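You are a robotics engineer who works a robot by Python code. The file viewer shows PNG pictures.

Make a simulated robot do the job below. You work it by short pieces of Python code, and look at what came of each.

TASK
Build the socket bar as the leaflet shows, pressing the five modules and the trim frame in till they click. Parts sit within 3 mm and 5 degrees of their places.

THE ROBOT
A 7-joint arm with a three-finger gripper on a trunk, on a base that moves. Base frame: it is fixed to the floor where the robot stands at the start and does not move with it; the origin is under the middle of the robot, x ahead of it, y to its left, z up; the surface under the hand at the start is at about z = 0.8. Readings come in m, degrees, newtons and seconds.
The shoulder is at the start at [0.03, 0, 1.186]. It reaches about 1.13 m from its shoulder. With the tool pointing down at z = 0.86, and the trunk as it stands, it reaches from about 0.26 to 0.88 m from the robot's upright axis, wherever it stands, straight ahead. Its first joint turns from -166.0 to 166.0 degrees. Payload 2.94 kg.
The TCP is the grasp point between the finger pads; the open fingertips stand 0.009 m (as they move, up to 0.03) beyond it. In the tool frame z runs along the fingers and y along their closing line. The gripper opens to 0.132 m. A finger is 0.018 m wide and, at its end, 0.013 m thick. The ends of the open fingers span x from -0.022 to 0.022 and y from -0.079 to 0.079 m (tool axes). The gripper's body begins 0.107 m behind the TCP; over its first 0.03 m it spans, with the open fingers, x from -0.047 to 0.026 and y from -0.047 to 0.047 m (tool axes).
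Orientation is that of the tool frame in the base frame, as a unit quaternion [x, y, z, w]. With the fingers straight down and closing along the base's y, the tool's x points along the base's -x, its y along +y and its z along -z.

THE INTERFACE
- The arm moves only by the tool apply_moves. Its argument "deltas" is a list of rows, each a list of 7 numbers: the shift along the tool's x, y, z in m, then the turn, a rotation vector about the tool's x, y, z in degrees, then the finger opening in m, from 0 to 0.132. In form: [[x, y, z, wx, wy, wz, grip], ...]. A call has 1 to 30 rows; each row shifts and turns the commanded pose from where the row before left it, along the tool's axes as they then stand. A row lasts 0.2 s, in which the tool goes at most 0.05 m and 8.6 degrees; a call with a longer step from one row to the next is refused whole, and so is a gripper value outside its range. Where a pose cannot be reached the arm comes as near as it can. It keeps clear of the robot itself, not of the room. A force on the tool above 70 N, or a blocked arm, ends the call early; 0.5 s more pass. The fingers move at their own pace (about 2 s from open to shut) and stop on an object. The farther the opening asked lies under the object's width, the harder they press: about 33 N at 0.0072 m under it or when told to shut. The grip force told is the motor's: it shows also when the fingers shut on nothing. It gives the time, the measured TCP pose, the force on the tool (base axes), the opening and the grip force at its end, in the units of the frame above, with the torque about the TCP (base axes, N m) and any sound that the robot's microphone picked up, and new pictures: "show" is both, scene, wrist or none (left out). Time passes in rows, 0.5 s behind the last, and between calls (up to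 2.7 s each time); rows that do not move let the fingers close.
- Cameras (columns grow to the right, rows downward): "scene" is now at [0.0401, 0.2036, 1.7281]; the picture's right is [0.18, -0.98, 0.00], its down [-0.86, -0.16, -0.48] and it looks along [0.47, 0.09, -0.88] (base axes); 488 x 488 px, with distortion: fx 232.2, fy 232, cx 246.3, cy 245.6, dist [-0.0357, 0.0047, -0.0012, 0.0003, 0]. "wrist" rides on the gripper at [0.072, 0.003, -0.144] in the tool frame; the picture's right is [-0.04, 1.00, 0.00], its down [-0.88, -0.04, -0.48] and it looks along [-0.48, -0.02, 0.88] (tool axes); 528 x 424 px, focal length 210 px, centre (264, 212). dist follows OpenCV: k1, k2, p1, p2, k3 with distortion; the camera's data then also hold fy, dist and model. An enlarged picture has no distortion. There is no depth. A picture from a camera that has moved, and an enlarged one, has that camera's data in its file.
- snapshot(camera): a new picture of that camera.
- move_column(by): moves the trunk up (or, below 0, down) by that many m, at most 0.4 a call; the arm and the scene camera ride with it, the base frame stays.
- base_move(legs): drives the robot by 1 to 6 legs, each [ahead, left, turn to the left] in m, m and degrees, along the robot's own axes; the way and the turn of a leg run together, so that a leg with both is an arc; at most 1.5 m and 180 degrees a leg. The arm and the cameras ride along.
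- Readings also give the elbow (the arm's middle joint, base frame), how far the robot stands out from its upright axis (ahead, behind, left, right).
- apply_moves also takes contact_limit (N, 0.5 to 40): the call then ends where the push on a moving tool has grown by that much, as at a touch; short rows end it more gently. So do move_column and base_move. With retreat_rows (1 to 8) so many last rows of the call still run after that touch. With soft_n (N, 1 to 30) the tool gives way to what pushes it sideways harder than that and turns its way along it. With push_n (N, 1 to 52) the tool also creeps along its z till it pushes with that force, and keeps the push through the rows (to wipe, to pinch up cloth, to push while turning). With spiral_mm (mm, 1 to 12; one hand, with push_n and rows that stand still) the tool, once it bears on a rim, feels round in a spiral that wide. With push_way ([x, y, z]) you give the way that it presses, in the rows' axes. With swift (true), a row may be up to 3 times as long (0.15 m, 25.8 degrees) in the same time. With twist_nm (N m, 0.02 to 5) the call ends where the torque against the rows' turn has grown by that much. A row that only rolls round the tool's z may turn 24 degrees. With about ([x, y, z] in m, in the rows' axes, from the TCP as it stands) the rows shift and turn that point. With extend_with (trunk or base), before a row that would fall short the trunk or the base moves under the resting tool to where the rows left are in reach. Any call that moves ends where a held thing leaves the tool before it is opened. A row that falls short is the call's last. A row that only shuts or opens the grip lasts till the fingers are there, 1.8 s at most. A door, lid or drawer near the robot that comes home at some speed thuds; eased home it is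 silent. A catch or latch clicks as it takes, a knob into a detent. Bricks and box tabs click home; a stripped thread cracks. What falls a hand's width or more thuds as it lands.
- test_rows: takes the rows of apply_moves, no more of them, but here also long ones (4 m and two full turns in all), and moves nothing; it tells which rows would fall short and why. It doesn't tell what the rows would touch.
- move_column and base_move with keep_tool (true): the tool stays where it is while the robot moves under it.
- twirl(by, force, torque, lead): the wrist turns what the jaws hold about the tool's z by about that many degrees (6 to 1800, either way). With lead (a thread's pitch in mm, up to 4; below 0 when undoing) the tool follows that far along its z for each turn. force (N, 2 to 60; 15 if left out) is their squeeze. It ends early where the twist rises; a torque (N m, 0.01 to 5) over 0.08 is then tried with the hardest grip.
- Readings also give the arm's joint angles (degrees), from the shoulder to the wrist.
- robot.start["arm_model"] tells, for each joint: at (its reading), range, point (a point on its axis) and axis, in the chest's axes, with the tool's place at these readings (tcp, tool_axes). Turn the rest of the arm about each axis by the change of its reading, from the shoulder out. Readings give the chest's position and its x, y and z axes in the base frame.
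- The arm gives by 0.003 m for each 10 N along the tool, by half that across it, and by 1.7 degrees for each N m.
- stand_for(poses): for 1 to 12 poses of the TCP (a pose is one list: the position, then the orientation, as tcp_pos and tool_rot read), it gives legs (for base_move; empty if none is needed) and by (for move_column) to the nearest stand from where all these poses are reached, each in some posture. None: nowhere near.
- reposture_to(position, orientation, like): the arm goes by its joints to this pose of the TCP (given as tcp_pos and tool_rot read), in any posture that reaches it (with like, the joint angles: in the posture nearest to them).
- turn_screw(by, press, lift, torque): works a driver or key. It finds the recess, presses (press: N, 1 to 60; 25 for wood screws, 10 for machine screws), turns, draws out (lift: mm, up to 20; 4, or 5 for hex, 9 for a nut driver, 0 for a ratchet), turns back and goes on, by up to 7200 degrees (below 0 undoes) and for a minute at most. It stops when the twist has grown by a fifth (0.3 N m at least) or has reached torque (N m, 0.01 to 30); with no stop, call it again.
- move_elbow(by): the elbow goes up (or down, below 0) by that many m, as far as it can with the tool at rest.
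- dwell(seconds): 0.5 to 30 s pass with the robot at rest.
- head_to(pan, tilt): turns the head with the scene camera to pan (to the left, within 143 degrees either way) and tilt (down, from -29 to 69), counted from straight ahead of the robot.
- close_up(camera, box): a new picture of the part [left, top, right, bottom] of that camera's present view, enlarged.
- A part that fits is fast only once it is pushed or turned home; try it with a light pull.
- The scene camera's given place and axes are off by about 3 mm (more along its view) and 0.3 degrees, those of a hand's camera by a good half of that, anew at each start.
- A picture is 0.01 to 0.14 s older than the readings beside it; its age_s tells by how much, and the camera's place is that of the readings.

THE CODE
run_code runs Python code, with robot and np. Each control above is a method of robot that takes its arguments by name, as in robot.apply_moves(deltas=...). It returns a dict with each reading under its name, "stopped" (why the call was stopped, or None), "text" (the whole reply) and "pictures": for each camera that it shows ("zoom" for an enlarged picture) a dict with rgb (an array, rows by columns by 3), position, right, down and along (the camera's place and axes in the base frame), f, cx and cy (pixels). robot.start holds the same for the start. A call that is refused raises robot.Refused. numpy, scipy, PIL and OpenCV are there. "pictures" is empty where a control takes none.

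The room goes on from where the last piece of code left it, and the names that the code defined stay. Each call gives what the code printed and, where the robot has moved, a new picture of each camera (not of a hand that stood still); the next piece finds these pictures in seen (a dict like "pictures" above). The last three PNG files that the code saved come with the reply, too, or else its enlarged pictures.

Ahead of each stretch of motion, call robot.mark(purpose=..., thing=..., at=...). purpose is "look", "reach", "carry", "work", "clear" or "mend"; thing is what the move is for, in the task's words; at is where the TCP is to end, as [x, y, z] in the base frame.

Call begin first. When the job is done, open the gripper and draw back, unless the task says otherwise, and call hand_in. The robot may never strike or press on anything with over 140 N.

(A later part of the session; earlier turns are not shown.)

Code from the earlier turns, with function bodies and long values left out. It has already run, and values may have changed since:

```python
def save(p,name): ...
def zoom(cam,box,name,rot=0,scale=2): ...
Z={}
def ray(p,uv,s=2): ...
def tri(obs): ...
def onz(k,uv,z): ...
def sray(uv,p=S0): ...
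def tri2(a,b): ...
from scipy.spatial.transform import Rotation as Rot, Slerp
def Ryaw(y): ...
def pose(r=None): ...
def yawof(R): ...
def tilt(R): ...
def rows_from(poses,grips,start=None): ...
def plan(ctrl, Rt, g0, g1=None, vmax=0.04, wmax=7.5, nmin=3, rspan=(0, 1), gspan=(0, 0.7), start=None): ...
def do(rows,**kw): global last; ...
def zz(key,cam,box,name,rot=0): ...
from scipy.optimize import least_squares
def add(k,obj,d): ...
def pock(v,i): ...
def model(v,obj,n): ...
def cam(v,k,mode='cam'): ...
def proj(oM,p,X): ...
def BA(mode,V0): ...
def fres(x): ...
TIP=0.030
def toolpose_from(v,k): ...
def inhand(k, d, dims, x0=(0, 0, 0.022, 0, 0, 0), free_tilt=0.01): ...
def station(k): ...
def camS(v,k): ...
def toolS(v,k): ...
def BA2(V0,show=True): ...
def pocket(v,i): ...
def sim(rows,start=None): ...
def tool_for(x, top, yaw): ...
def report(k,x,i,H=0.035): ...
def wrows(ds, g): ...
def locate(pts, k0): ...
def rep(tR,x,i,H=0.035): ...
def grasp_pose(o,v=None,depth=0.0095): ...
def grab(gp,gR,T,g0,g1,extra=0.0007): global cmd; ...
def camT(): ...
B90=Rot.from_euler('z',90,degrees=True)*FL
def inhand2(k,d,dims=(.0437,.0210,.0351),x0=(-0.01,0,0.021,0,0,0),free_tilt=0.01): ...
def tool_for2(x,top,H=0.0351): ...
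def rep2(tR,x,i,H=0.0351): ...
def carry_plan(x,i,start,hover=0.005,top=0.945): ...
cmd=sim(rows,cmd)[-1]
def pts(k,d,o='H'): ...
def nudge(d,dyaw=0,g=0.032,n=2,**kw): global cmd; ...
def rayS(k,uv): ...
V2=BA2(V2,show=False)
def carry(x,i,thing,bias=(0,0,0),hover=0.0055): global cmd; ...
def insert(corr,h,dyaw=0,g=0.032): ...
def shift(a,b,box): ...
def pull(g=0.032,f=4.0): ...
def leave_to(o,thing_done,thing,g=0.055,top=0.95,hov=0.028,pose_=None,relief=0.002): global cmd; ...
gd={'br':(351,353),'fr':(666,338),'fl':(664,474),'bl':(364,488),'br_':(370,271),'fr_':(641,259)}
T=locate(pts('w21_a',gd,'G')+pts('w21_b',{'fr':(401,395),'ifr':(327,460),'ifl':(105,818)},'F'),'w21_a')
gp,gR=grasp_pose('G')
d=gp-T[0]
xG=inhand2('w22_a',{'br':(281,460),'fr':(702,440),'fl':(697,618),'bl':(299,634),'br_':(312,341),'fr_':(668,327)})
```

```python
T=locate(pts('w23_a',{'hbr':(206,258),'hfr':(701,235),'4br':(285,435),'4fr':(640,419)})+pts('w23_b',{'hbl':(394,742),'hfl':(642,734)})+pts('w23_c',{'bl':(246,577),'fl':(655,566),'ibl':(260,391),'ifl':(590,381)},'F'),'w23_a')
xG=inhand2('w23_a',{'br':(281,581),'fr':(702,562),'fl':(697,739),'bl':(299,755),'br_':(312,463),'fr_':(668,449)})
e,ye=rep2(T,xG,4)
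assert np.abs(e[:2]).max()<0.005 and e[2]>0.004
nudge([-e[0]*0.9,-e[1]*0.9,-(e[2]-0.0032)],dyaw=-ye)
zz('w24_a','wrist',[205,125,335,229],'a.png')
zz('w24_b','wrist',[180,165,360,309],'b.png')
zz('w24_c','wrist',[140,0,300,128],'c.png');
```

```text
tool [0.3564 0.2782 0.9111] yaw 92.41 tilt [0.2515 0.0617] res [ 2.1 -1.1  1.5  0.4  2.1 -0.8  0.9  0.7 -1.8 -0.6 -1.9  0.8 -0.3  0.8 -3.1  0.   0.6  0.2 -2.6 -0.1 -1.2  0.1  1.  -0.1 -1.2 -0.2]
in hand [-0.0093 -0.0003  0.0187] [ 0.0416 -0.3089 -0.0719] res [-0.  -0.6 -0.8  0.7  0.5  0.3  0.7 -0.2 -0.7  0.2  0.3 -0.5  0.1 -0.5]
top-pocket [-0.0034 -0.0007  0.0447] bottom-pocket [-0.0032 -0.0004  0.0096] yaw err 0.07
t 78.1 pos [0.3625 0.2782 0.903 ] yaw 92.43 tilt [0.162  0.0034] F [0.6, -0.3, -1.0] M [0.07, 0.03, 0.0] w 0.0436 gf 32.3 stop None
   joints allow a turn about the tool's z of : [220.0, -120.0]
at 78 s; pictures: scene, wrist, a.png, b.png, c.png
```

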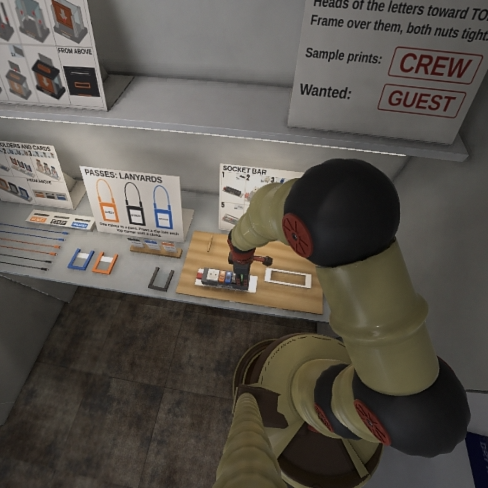

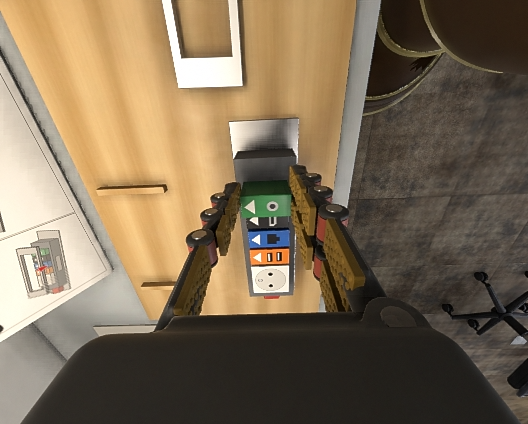

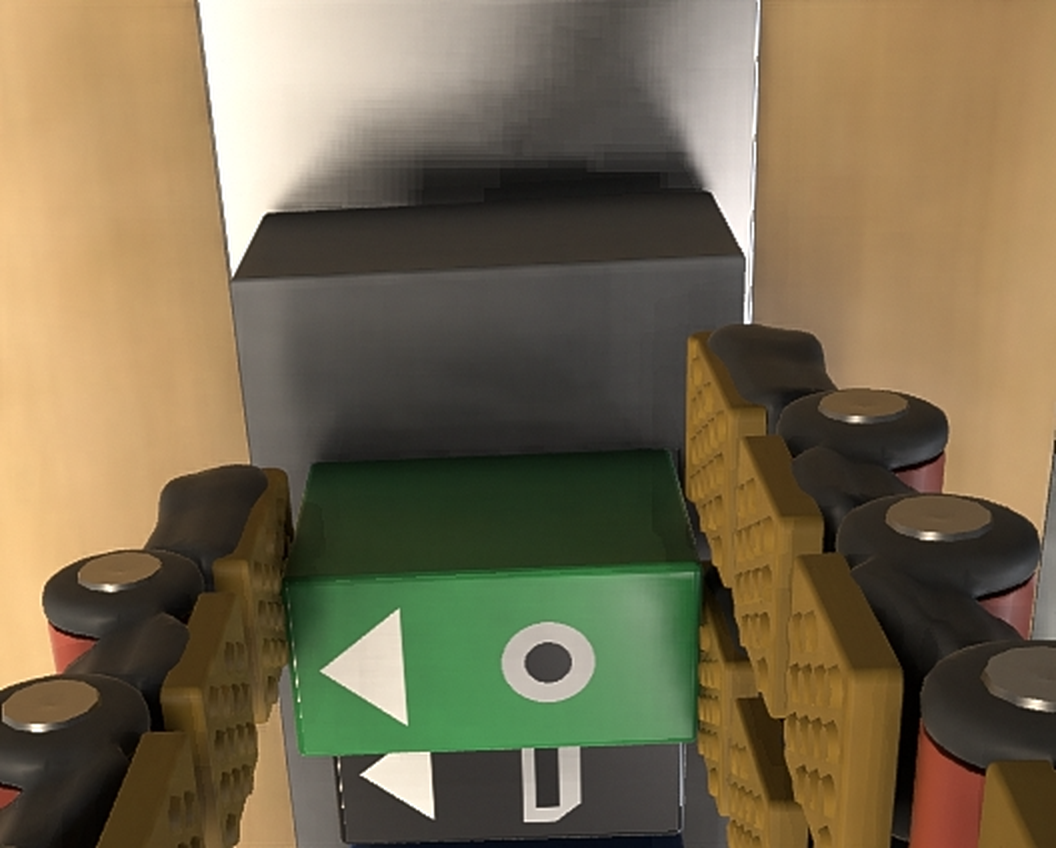

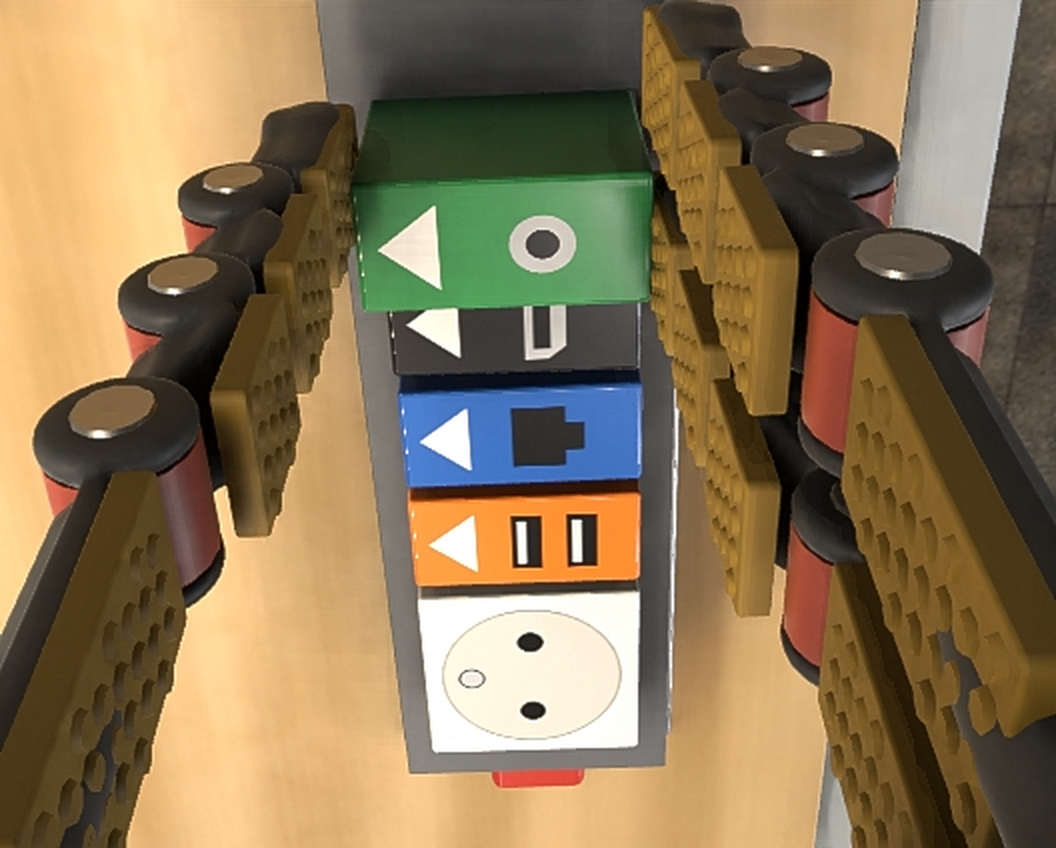

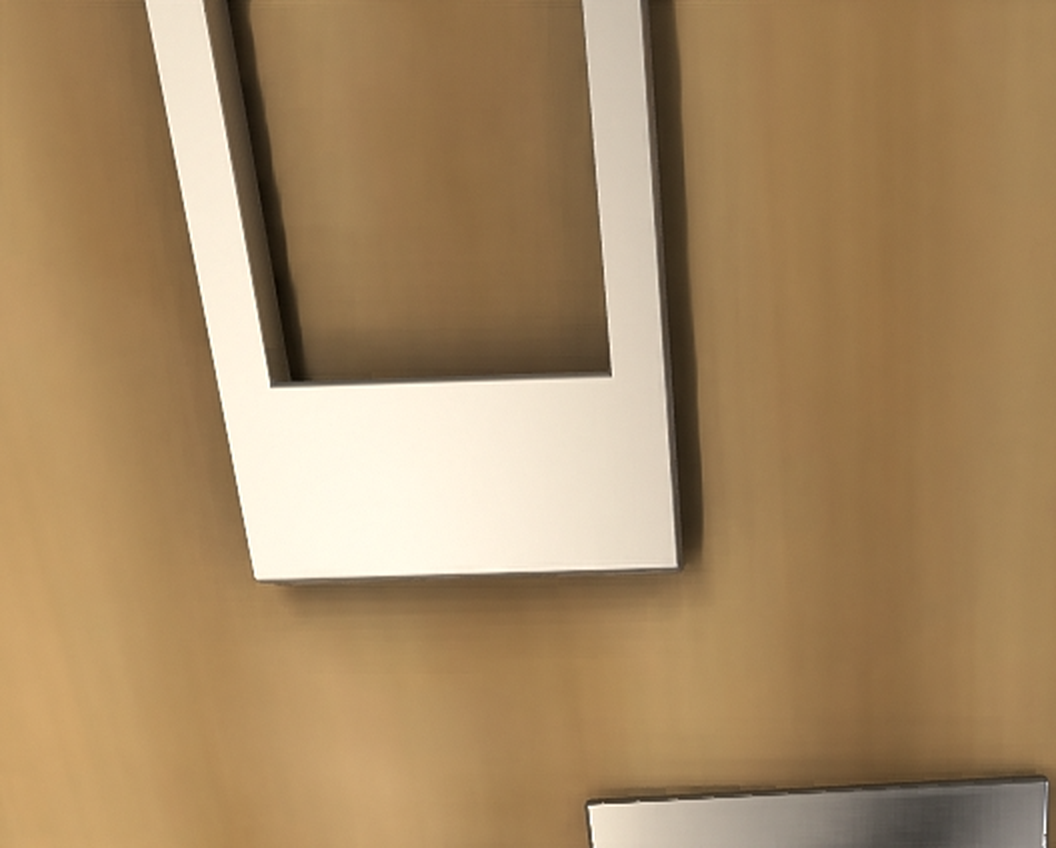

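```python
T=locate(pts('w24_a',{'hbr':(232,281),'hfr':(744,256)})+pts('w24_b',{'hbl':(411,773),'hfl':(665,765)}),'w24_a')
e,ye=rep2(T,xG,4)
T0=locate(pts('w23_a',{'hbr':(206,258),'hfr':(701,235),'4br':(285,435),'4fr':(640,419)})+pts('w23_b',{'hbl':(394,742),'hfl':(642,734)}),'w23_a');rep2(T0,xG,4)
def camfrom(T):
    t,R=T;o,M=camT();return t+R.apply(o),R.as_matrix()@M
print({n:proj(camfrom(T),Z['w24_a'],model(V2,'H',n)).round(1) for n in ['4br','4fr']})
```

```text
tool [0.3606 0.2777 0.9028] yaw 92.09 tilt [0.1278 0.0044] res [ 0.4 -0.2  0.4  0.1 -0.7 -0.1 -0.6  0.2 -1.3 -0.3 -0.1  0.   0.2 -2.4]
top-pocket [ 0.0008 -0.0012  0.0363] bottom-pocket [ 0.0009 -0.001   0.0012] yaw err -0.24
tool [0.3564 0.2783 0.9108] yaw 92.20 tilt [0.0497 0.1404] res [-0.  -0.1  0.1 -0.3  0.7  0.1 -0.   0.3 -0.6 -0.  -0.6  0.4 -1.1  0.1  0.8  0.4  0.2 -1.6]
top-pocket [-0.0034 -0.0006  0.0443] bottom-pocket [-0.0033 -0.0003  0.0092] yaw err -0.13
{'4br': array([314. , 462.5]), '4fr': array([679.5, 446. ])}
at 78 s; pictures: none, as the robot has not moved
```

```python
robot.mark(purpose='work',thing='green module',at=[0.3597,0.2787,0.8795])
g=0.032;z0=pose()[0][2];h=0.0012
ds=[[-0.0009,0.0009,0.0002],[0,0,-0.0005],[0,0,-0.0015],[0,0,-0.002],[0,0,-0.003],[0,0,-0.0035],[0,0,-0.0035],[0,0,-0.003]]
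rows=wrows(ds,g);rows[0][5]=-0.15
r=do(rows,contact_limit=6)
d=z0-pose()[0][2]-h;print('depth in pocket %.4f'%d)
if d>0.008:
    r=do([[0,0,0,0,0,0,g]]*6,push_n=22);print('depth in pocket %.4f'%(z0-pose()[0][2]-h))
zz('w25_a','wrist',[205,125,335,229],'a.png')
zz('w25_b','wrist',[170,165,370,326],'b.png');
```

```text
t 80.4 pos [0.3618 0.279  0.8867] yaw 92.43 tilt [0.162  0.0034] F [0.2, 0.3, -1.3] M [-0.05, 0.01, -0.01] w 0.0436 gf 33.0 stop stopped in row 8: the force on the tool changed by as much as was asked; the commanded pose now lies on the row's line, as far along as the tool got
   joints allow a turn about the tool's z of : [220.0, -120.0]
   stopped in row 8 : the force on the tool changed by as much as was asked; the commanded pose now lies on the row's line, as far along as the tool got
depth in pocket 0.0151
t 81.8 pos [0.3623 0.2792 0.8794] yaw 92.43 tilt [0.0793 0.0827] F [-4.0, -2.7, 22.2] M [-0.03, 0.13, -0.03] w 0.0436 gf 32.9 stop None
   mean force : [-1.73, -0.89, 12.6]
   joints allow a turn about the tool's z of : [220.0, -120.0]
   heard : snap
depth in pocket 0.0224
at 82 s; pictures: scene, wrist, a.png, b.png
```

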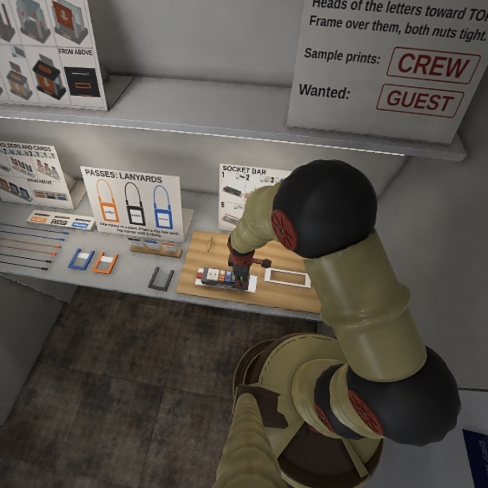

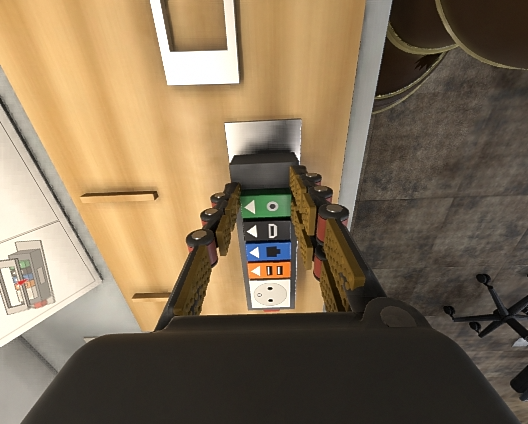

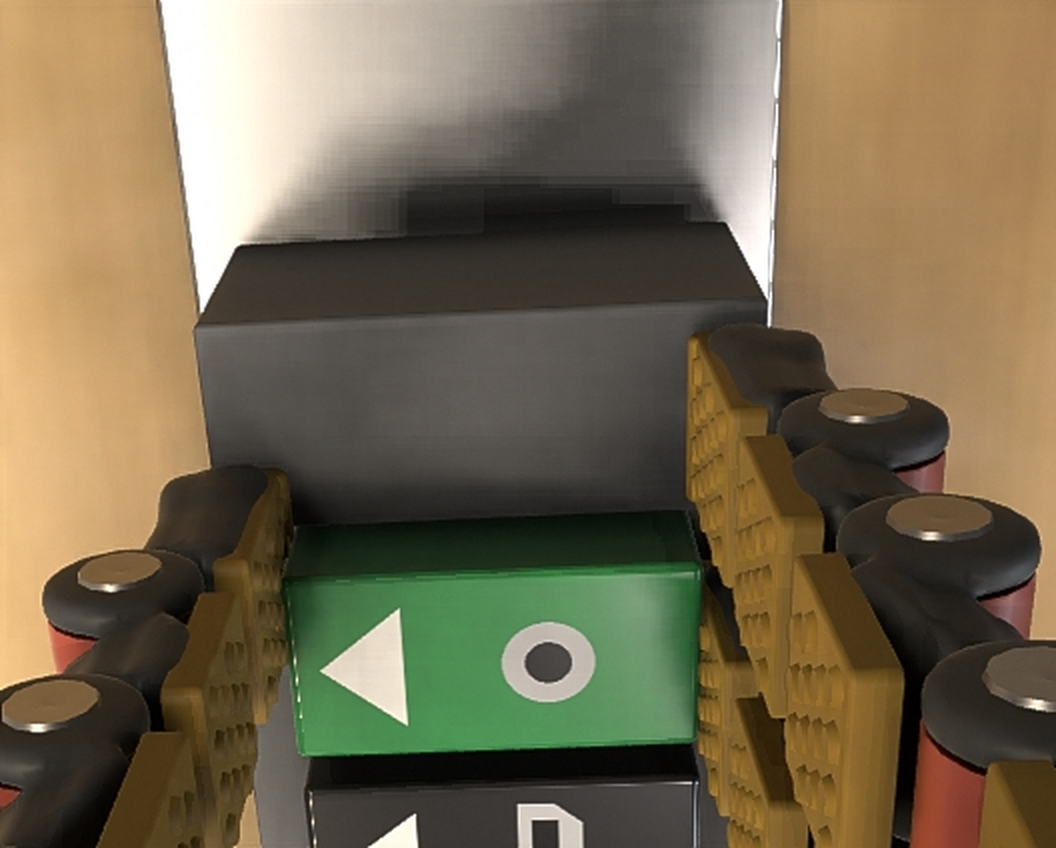

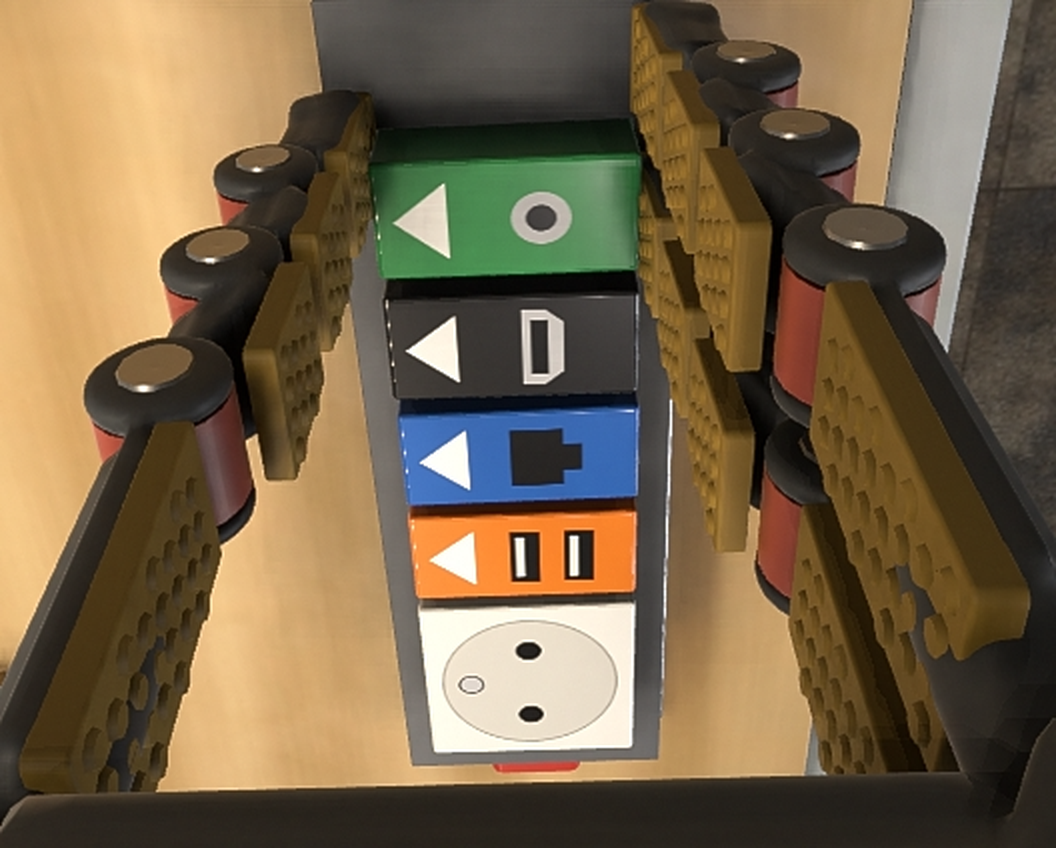

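```python
r=pull(f=2.8)
zz('w25x_a','wrist',[205,125,335,229],'a.png')
print('housing',shift('w25_a','w25x_a',(85,130,200,200)),'black',shift('w25_a','w25x_a',(170,385,300,412)))
```

```text
t 83.1 pos [0.362  0.2793 0.8796] yaw 92.43 tilt [0.162  0.0034] F [3.4, 1.2, -6.2] M [0.0, -0.06, -0.01] w 0.0436 gf 32.6 stop None
   mean force : [2.03, 1.33, -5.69]
   joints allow a turn about the tool's z of : [220.0, -120.0]
housing (np.int64(0), np.int64(0), np.float32(0.9896173)) black (np.int64(-1), np.int64(0), np.float32(0.9773401))
at 83 s; pictures: scene, wrist, a.png
```

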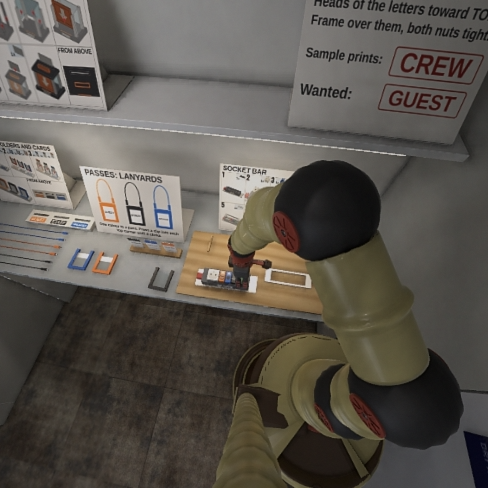

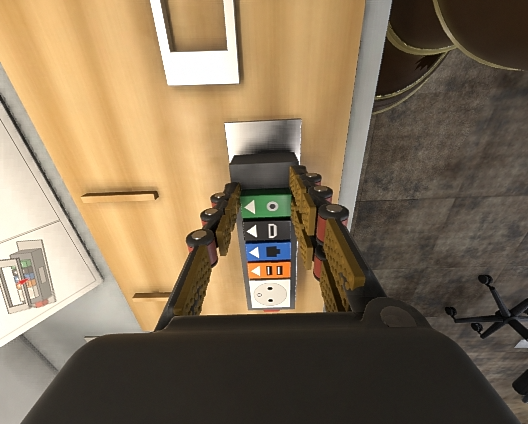

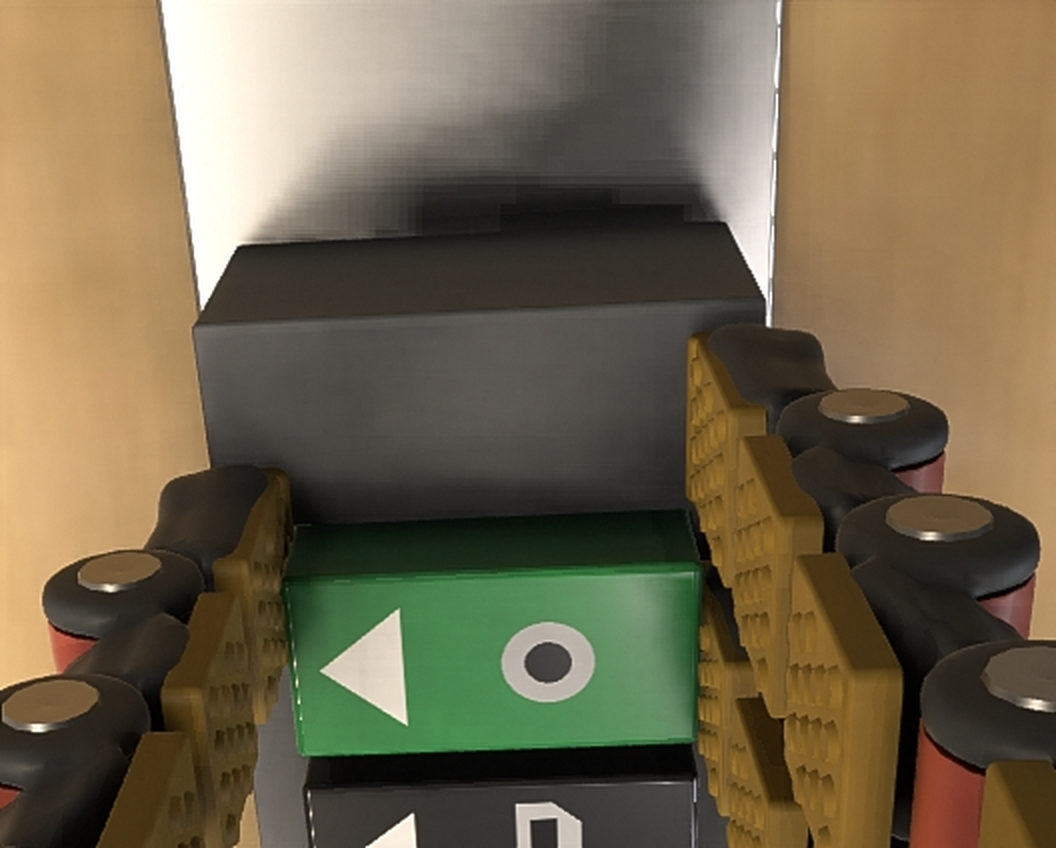

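```python
ZB=V2['Mz']-V2['MH'];print('board',ZB,'frame thickness',V2['Fz']-ZB)
fp=(np.array([V2['Fx'],V2['Fy'],ZB+0.0015+TIP]),Ryaw(V2['Fa']+90))
leave_to(None,'green module','trim frame',g=0.073,top=0.925,hov=0.022,pose_=fp)
zz('w26_a','wrist',[170,30,370,191],'a.png')
zz('w26_b','wrist',[170,160,370,321],'b.png')
zz('s26','scene',[192,245,252,305],'c.png');
```

```text
board 0.8101980746247417 frame thickness 0.008182573734535126
t 84.0 pos [0.3619 0.279  0.879 ] yaw 92.27 tilt [ 0.2446 -0.0762] F [-0.1, 0.9, 0.5] M [0.01, -0.02, -0.01] w 0.0542 gf 0.1 stop None
   joints allow a turn about the tool's z of : [220.0, -120.0]
[(0.362, 0.278, 0.897), (0.367, 0.262, 0.918), (0.377, 0.227, 0.924), (0.389, 0.189, 0.923), (0.4, 0.15, 0.917), (0.41, 0.118, 0.904), (0.415, 0.102, 0.881), (0.415, 0.101, 0.864)]
t 86.0 pos [0.4136 0.1027 0.8649] yaw 91.70 tilt [-0.4084  0.2369] F [-0.4, 0.2, -0.1] M [0.01, 0.0, 0.01] w 0.0733 gf 0.2 stop None
   joints allow a turn about the tool's z of : [250.0, -90.0]
cmd [0.415  0.1005 0.8637]
at 86 s; pictures: scene, wrist, a.png, b.png, c.png
```

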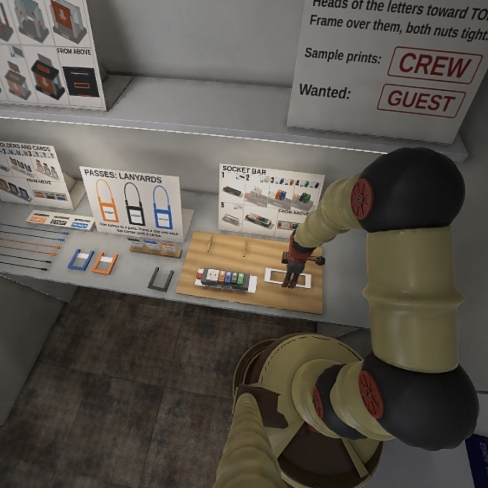

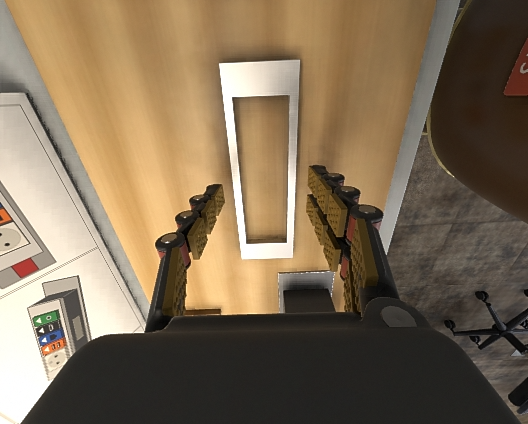

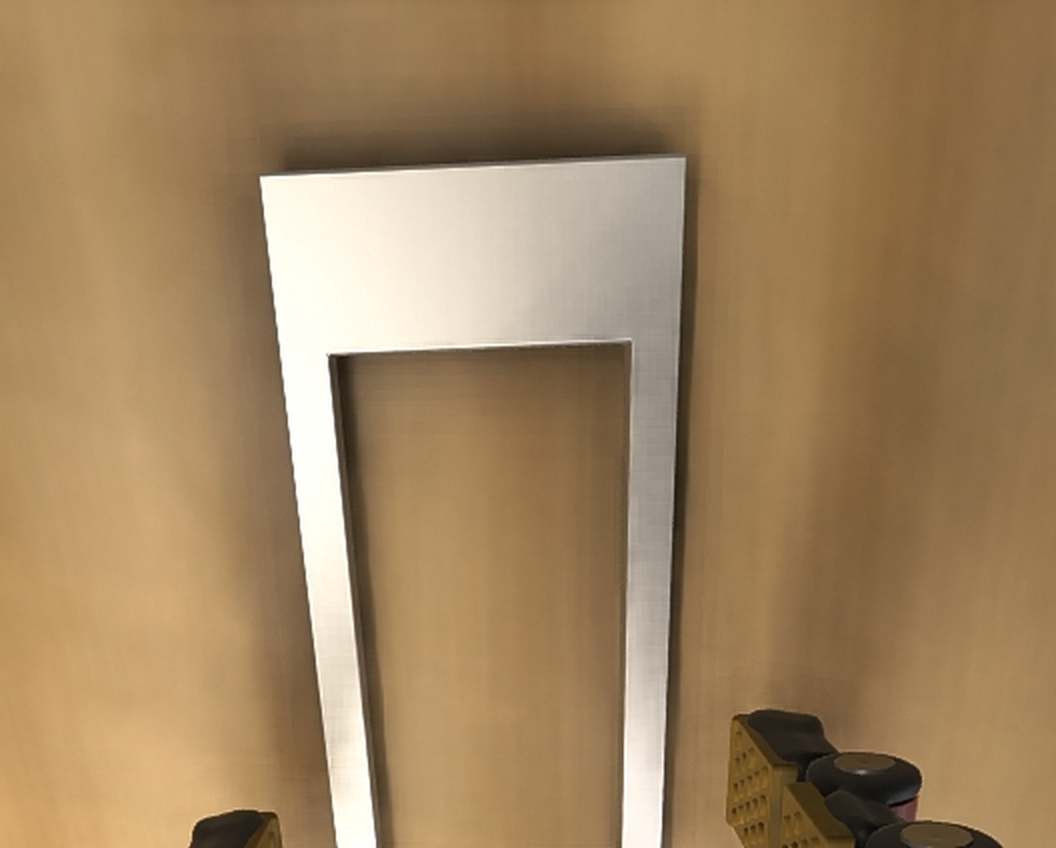

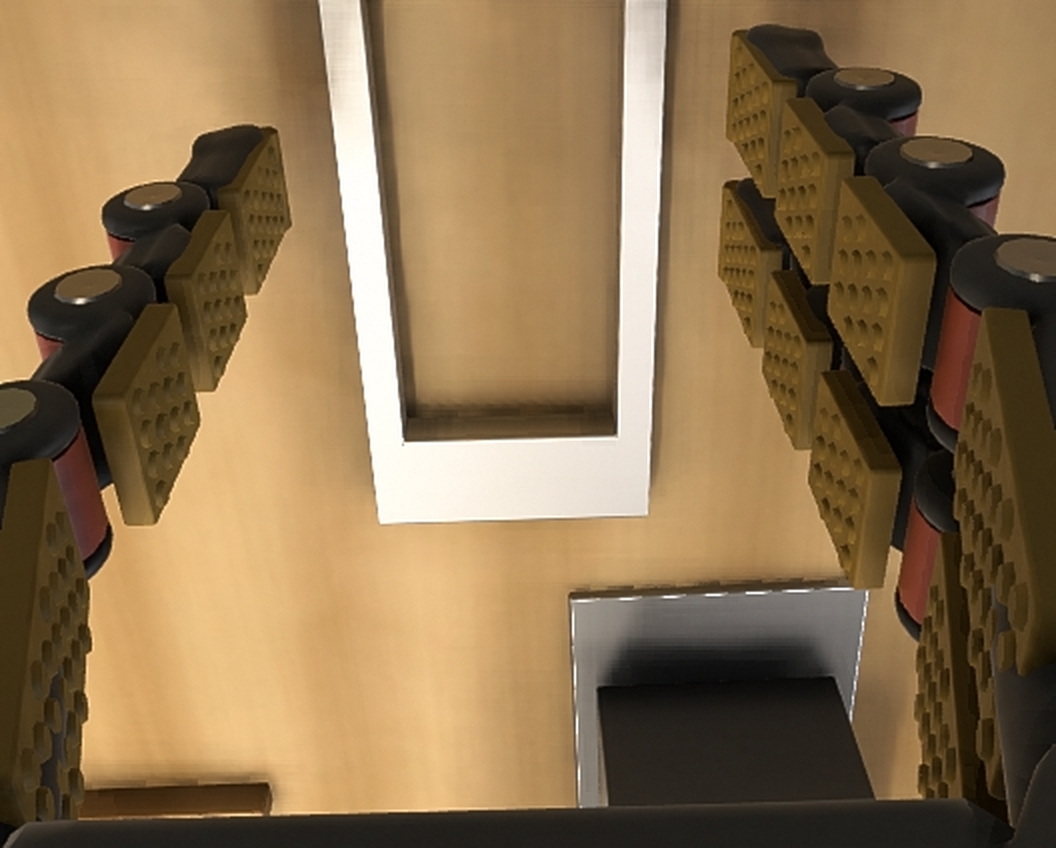

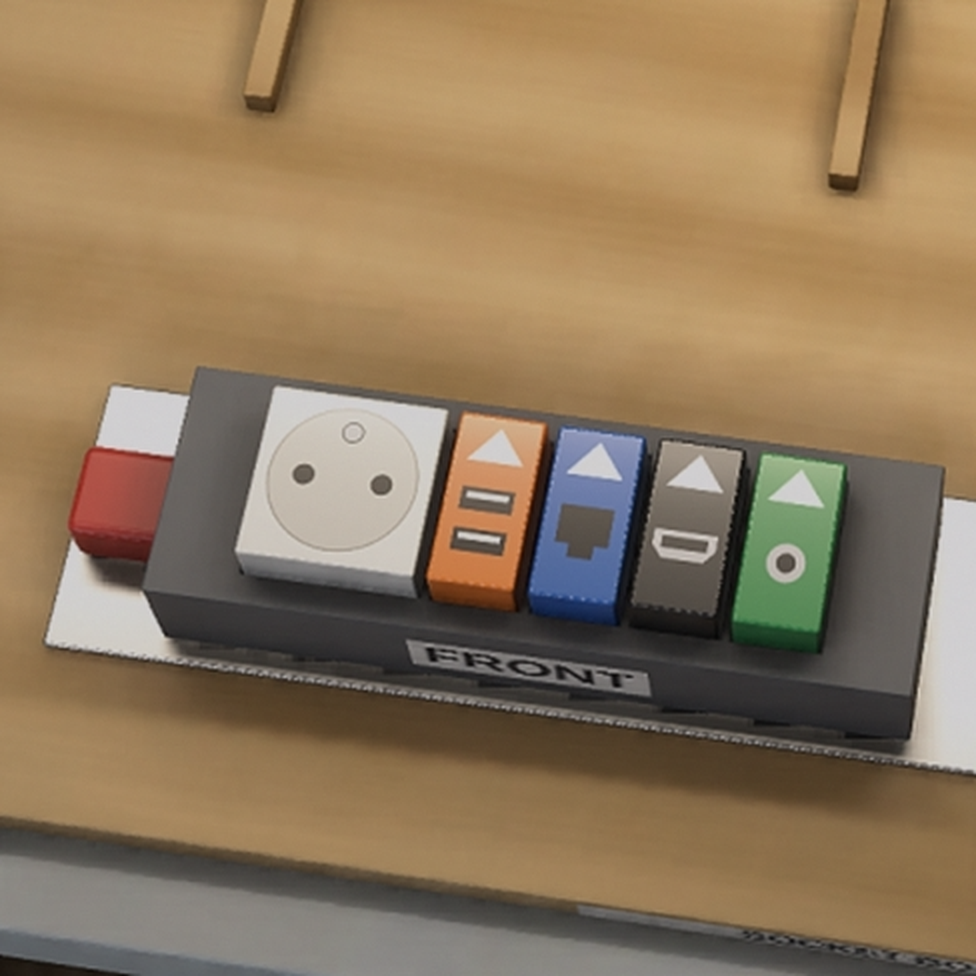

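```python
fa={'br':(260,177),'fr':(686,156),'ibr':(328,354),'ifr':(633,340)};fb={'bl':(380,524),'fl':(648,516),'ibl':(403,443),'ifl':(617,436)}
T=locate(pts('w26_a',fa,'F')+pts('w26_b',fb,'F'),'w26_a')
gp,gR=fp;d=gp-T[0];print(d,yawof(gR))
assert np.abs(d[:2]).max()<0.005 and -0.028<d[2]<-0.018
rows=plan([[gp[0],gp[1],T[0][2]-0.008],gp],gR,0.073,vmax=0.0052,start=T)
r=do(rows,contact_limit=5)
zz('w27_a','wrist',[170,25,370,186],'a.png')
zz('w27_b','wrist',[170,160,370,321],'b.png');
```

```text
tool [0.4139 0.1026 0.8645] yaw 91.67 tilt [-0.385   0.2507] res [ 0.2 -0.8  0.1  0.4  0.2 -0.2 -0.9  0.5 -0.3  0.1 -0.  -0.3  0.5  0.2  0.3  0.1  0.2 -0.1 -0.3  0.1 -0.2 -0.2]
[ 0.001  -0.0021 -0.0228] 91.32504687282368
t 87.8 pos [0.4167 0.0995 0.8411] yaw 91.13 tilt [0.0786 0.2439] F [-0.8, 0.6, -0.7] M [-0.01, 0.03, -0.02] w 0.0733 gf 0.2 stop None
   joints allow a turn about the tool's z of : [250.0, -90.0]
at 88 s; pictures: scene, wrist, a.png, b.png
```

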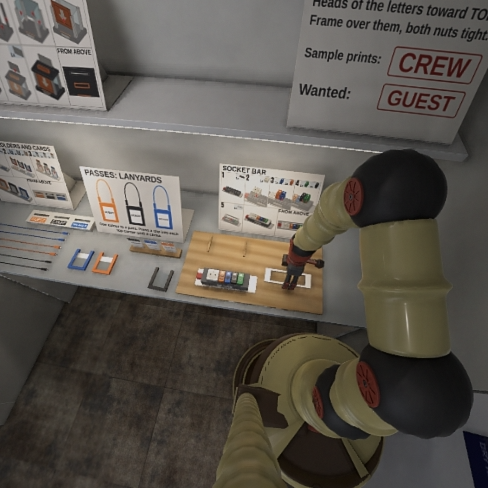

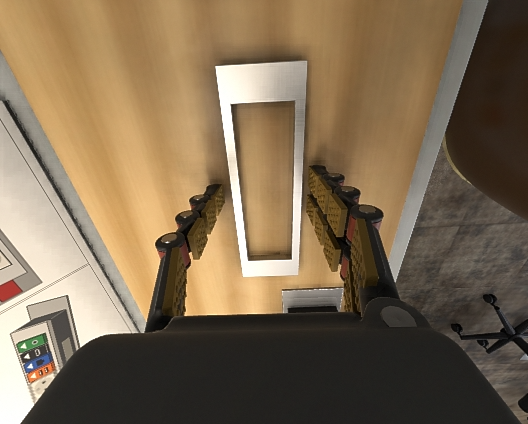

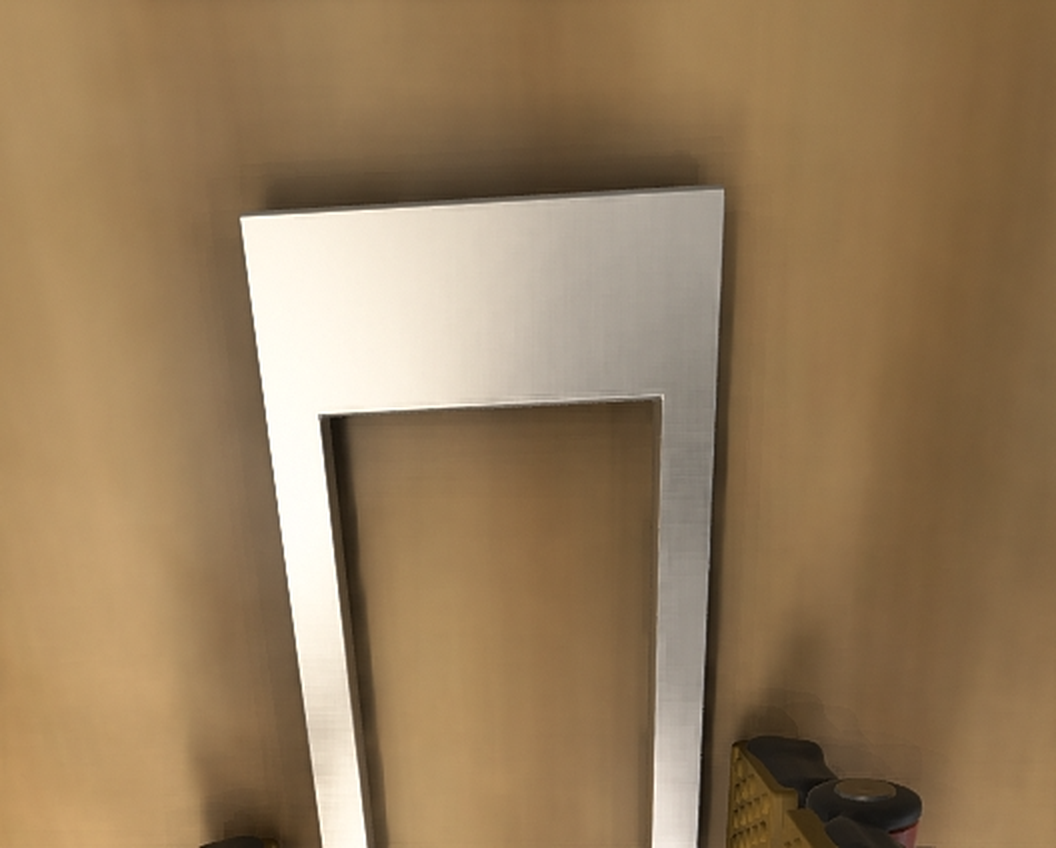

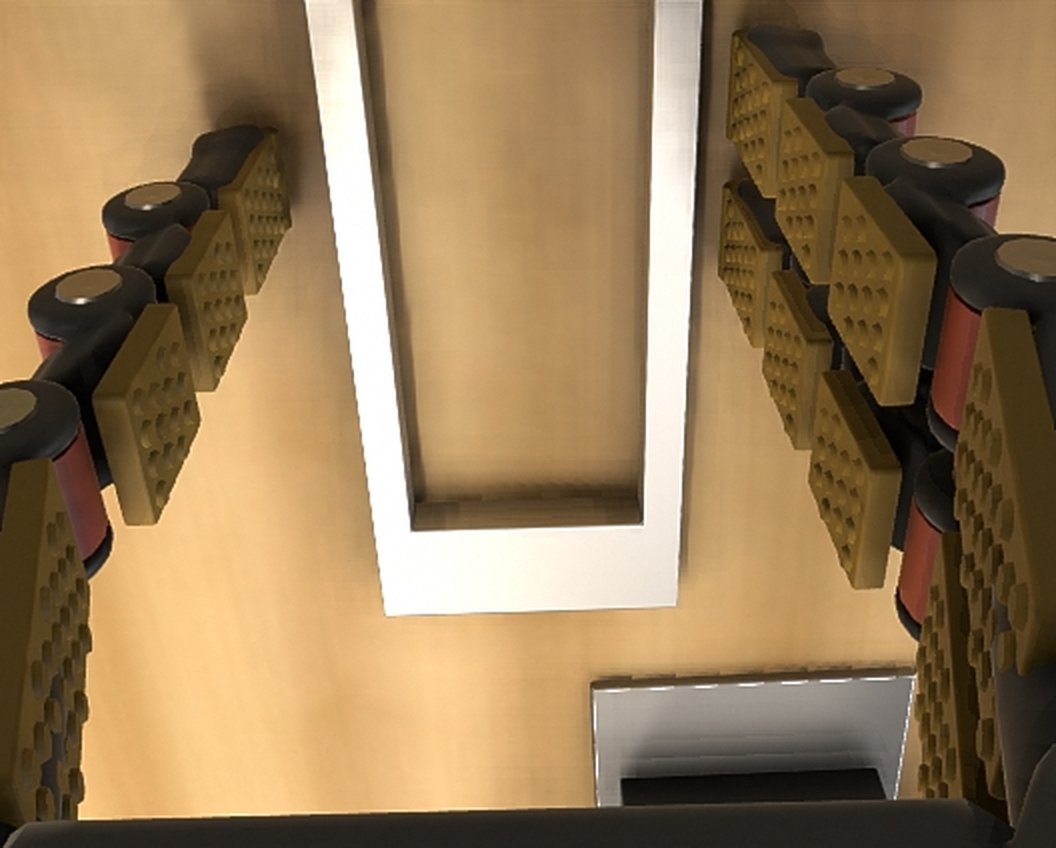

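```python
fa={'br':(240,217),'fr':(724,189),'ibr':(318,416),'ifr':(664,395)};fb={'bl':(386,616),'fl':(677,606),'ibl':(412,531),'ifl':(643,524)}
T=locate(pts('w27_a',fa,'F')+pts('w27_b',fb,'F'),'w27_a');print('tips over board when shut',T[0][2]-TIP-ZB)
assert 0.0003<T[0][2]-TIP-ZB<0.003
r=do([[0,0,0,0,0,0,0.048],[0,0,0,0,0,0,0.048]])
zz('w28_a','wrist',[190,40,340,160],'a.png')
zz('w28_b','wrist',[195,185,345,305],'b.png');
```

```text
tool [0.416  0.0988 0.841 ] yaw 91.10 tilt [0.0658 0.2942] res [ 0.1 -0.2  0.2 -0.6  1.2 -0.7 -1.7  1.2  0.3 -0.5 -0.2  0.  -0.4  0.8  0.6  0.1 -0.5 -0.5 -0.   0.4  0.1 -0.2]
tips over board when shut 0.0008416074517938466
t 89.2 pos [0.4168 0.0987 0.8412] yaw 91.30 tilt [-0.1639  0.1602] F [-0.4, 1.1, -0.1] M [0.0, 0.0, 0.0] w 0.0595 gf 33.1 stop None
   mean force : [-0.25, -0.02, 0.4]
   joints allow a turn about the tool's z of : [250.0, -90.0]
at 89 s; pictures: scene, wrist, a.png, b.png
```

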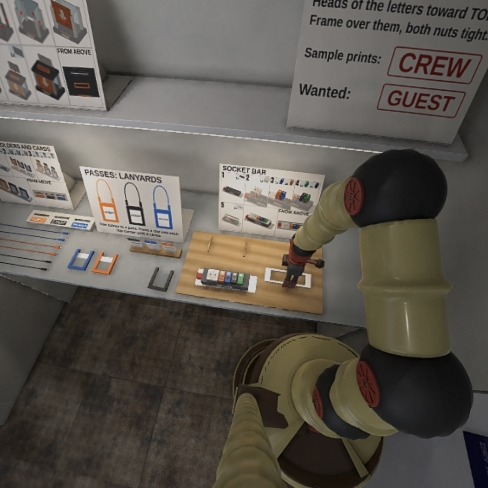

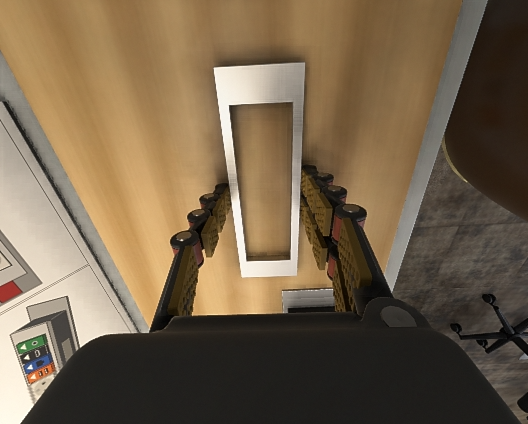

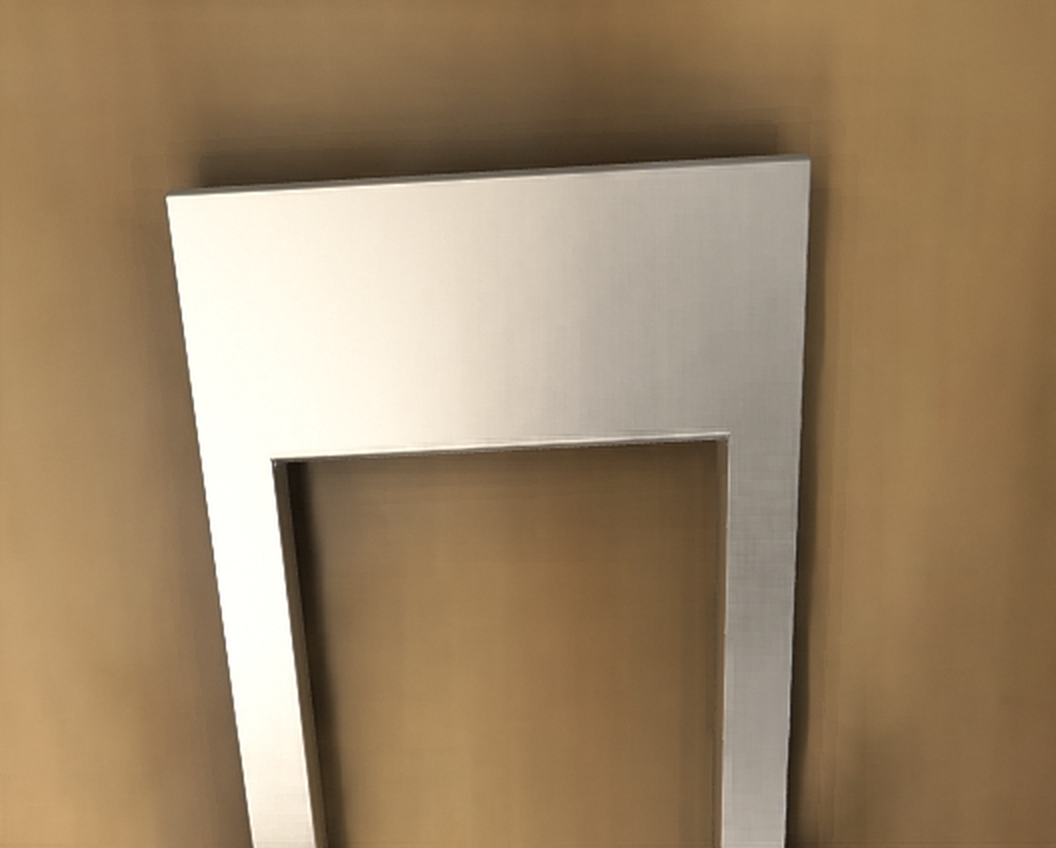

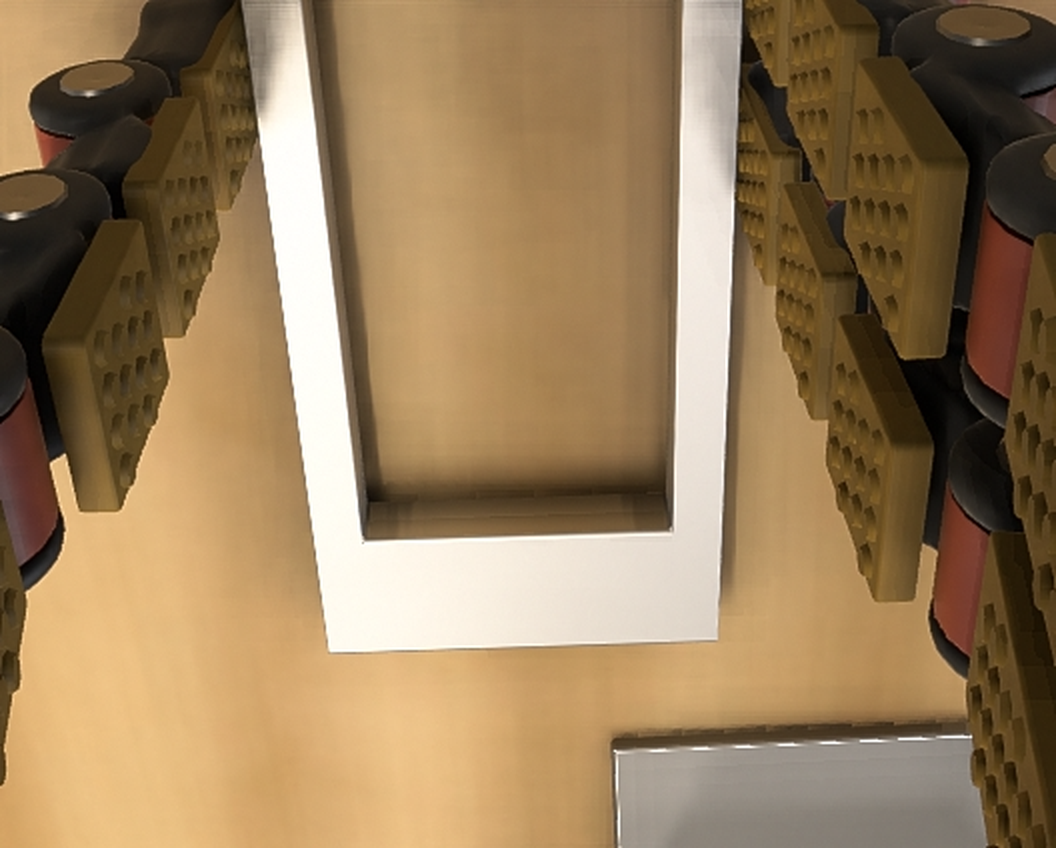

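```python
FT=0.0082
def fpt(n):
    low=n.endswith('_');n=n.rstrip('_');sx=1 if n[-2]=='b' else -1;sy=1 if n[-1]=='l' else -1
    w,l=(V2['FiW'],V2['FiL']) if n[0]=='i' else (V2['FW'],V2['FL']);return np.array([sx*w/2,sy*l/2,-FT*low])
def frame_inhand(obs):
    def res(x):
        R=Rot.from_rotvec(x[3:])*B90
        return np.r_[np.concatenate([proj(camT(),Z[k],x[:3]+R.apply(fpt(n)))-uv for k,_,n,uv in obs])/1.3,x[3:5]/0.008]
    s=least_squares(res,[0,0,0.023,0,0,0],x_scale='jac');print('frame in hand',s.x[:3],np.degrees(s.x[3:]),'res',s.fun.round(1));return s.x
xF=frame_inhand(pts('w28_a',{'br':(165,197),'fr':(811,159),'ibr':(272,460),'ifr':(730,434)})+pts('w28_b',{'bl':(329,653),'fl':(718,640),'ibl':(363,542),'ifl':(673,531),'ibl_':(369,501),'ifl_':(667,493)}))
HC=np.array([V2['Hx'],V2['Hy'],V2['Hz']]);MT=0.0131
st=pose();s=st[0]
tp,tR=tool_for2(xF,HC+[0,0,MT+0.006+FT],H=FT)
top=0.925
rows=plan([[s[0],s[1],top],[s[0],s[1],top+0.01],[tp[0],tp[1],top+0.01],[tp[0],tp[1],top],tp],tR,0.048,vmax=0.034,rspan=(0.2,0.8),start=st)
for p,R in sim(rows,st): print(p,'left end y %.3f'%(p[1]+0.097),'bottom %.4f'%(p[2]-xF[2]-FT))
print(tp,yawof(tR),tilt(st[1]))
```

```text
frame in hand [-0.0024 -0.0004  0.0227] [-0.1056  0.3139 -0.2014] res [ 0.5 -0.8 -0.  -0.4  0.3 -0.2 -1.1  1.1  0.9 -0.9 -0.3 -0.3  0.4 -0.8  0.2 -0.3 -1.1  2.2  0.4  0.5 -0.2  0.7]
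[0.4168 0.0988 0.8534] left end y 0.196 bottom 0.8226
[0.4165 0.1    0.8719] left end y 0.197 bottom 0.8410
[0.4146 0.1079 0.8939] left end y 0.205 bottom 0.8630
[0.4096 0.1287 0.9109] left end y 0.226 bottom 0.8801
[0.4028 0.1569 0.9203] left end y 0.254 bottom 0.8894
[0.3953 0.1878 0.9253] left end y 0.285 bottom 0.8944
[0.3876 0.2196 0.9277] left end y 0.317 bottom 0.8968
[0.38   0.251  0.9282] left end y 0.348 bottom 0.8973
[0.3729 0.2806 0.9271] left end y 0.378 bottom 0.8963
[0.3664 0.3074 0.9244] left end y 0.404 bottom 0.8936
[0.361  0.3298 0.9195] left end y 0.427 bottom 0.8886
[0.3574 0.3446 0.9095] left end y 0.442 bottom 0.8787
[0.3569 0.3466 0.8977] left end y 0.444 bottom 0.8668
[0.3569 0.3466 0.8977] 92.20475750222798 [-0.1639  0.1602]
at 89 s; pictures: none, as the robot has not moved
```

```python
tR=Ryaw(V2['Ha']+90)*Rot.from_rotvec(xF[3:]).inv();tp=HC+[0,0,MT+0.006+FT]-tR.apply(xF[:3]);print(tp,yawof(tR),tilt(tR))
rows=plan([[s[0],s[1],top],[s[0],s[1],top+0.01],[tp[0],tp[1],top+0.01],[tp[0],tp[1],top],tp],tR,0.048,vmax=0.034,rspan=(0.2,0.8),start=st)
robot.mark(purpose='carry',thing='trim frame',at=[float(tp[0]),float(tp[1]),0.8786])
r=do(rows)
zz('w29_a','wrist',[190,40,340,160],'a.png')
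zz('w29_b','wrist',[195,175,345,295],'b.png')
zz('s29','scene',[192,245,252,305],'c.png');
```

```text
[0.3569 0.3464 0.8977] 92.20446892141254 [0.0929 0.3179]
t 92.3 pos [0.3571 0.3464 0.8968] yaw 92.11 tilt [0.5656 0.0914] F [0.6, 0.6, 0.0] M [-0.01, -0.04, 0.06] w 0.0595 gf 32.7 stop None
   joints allow a turn about the tool's z of : [210.0, -120.0]
at 92 s; pictures: scene, wrist, a.png, b.png, c.png
```

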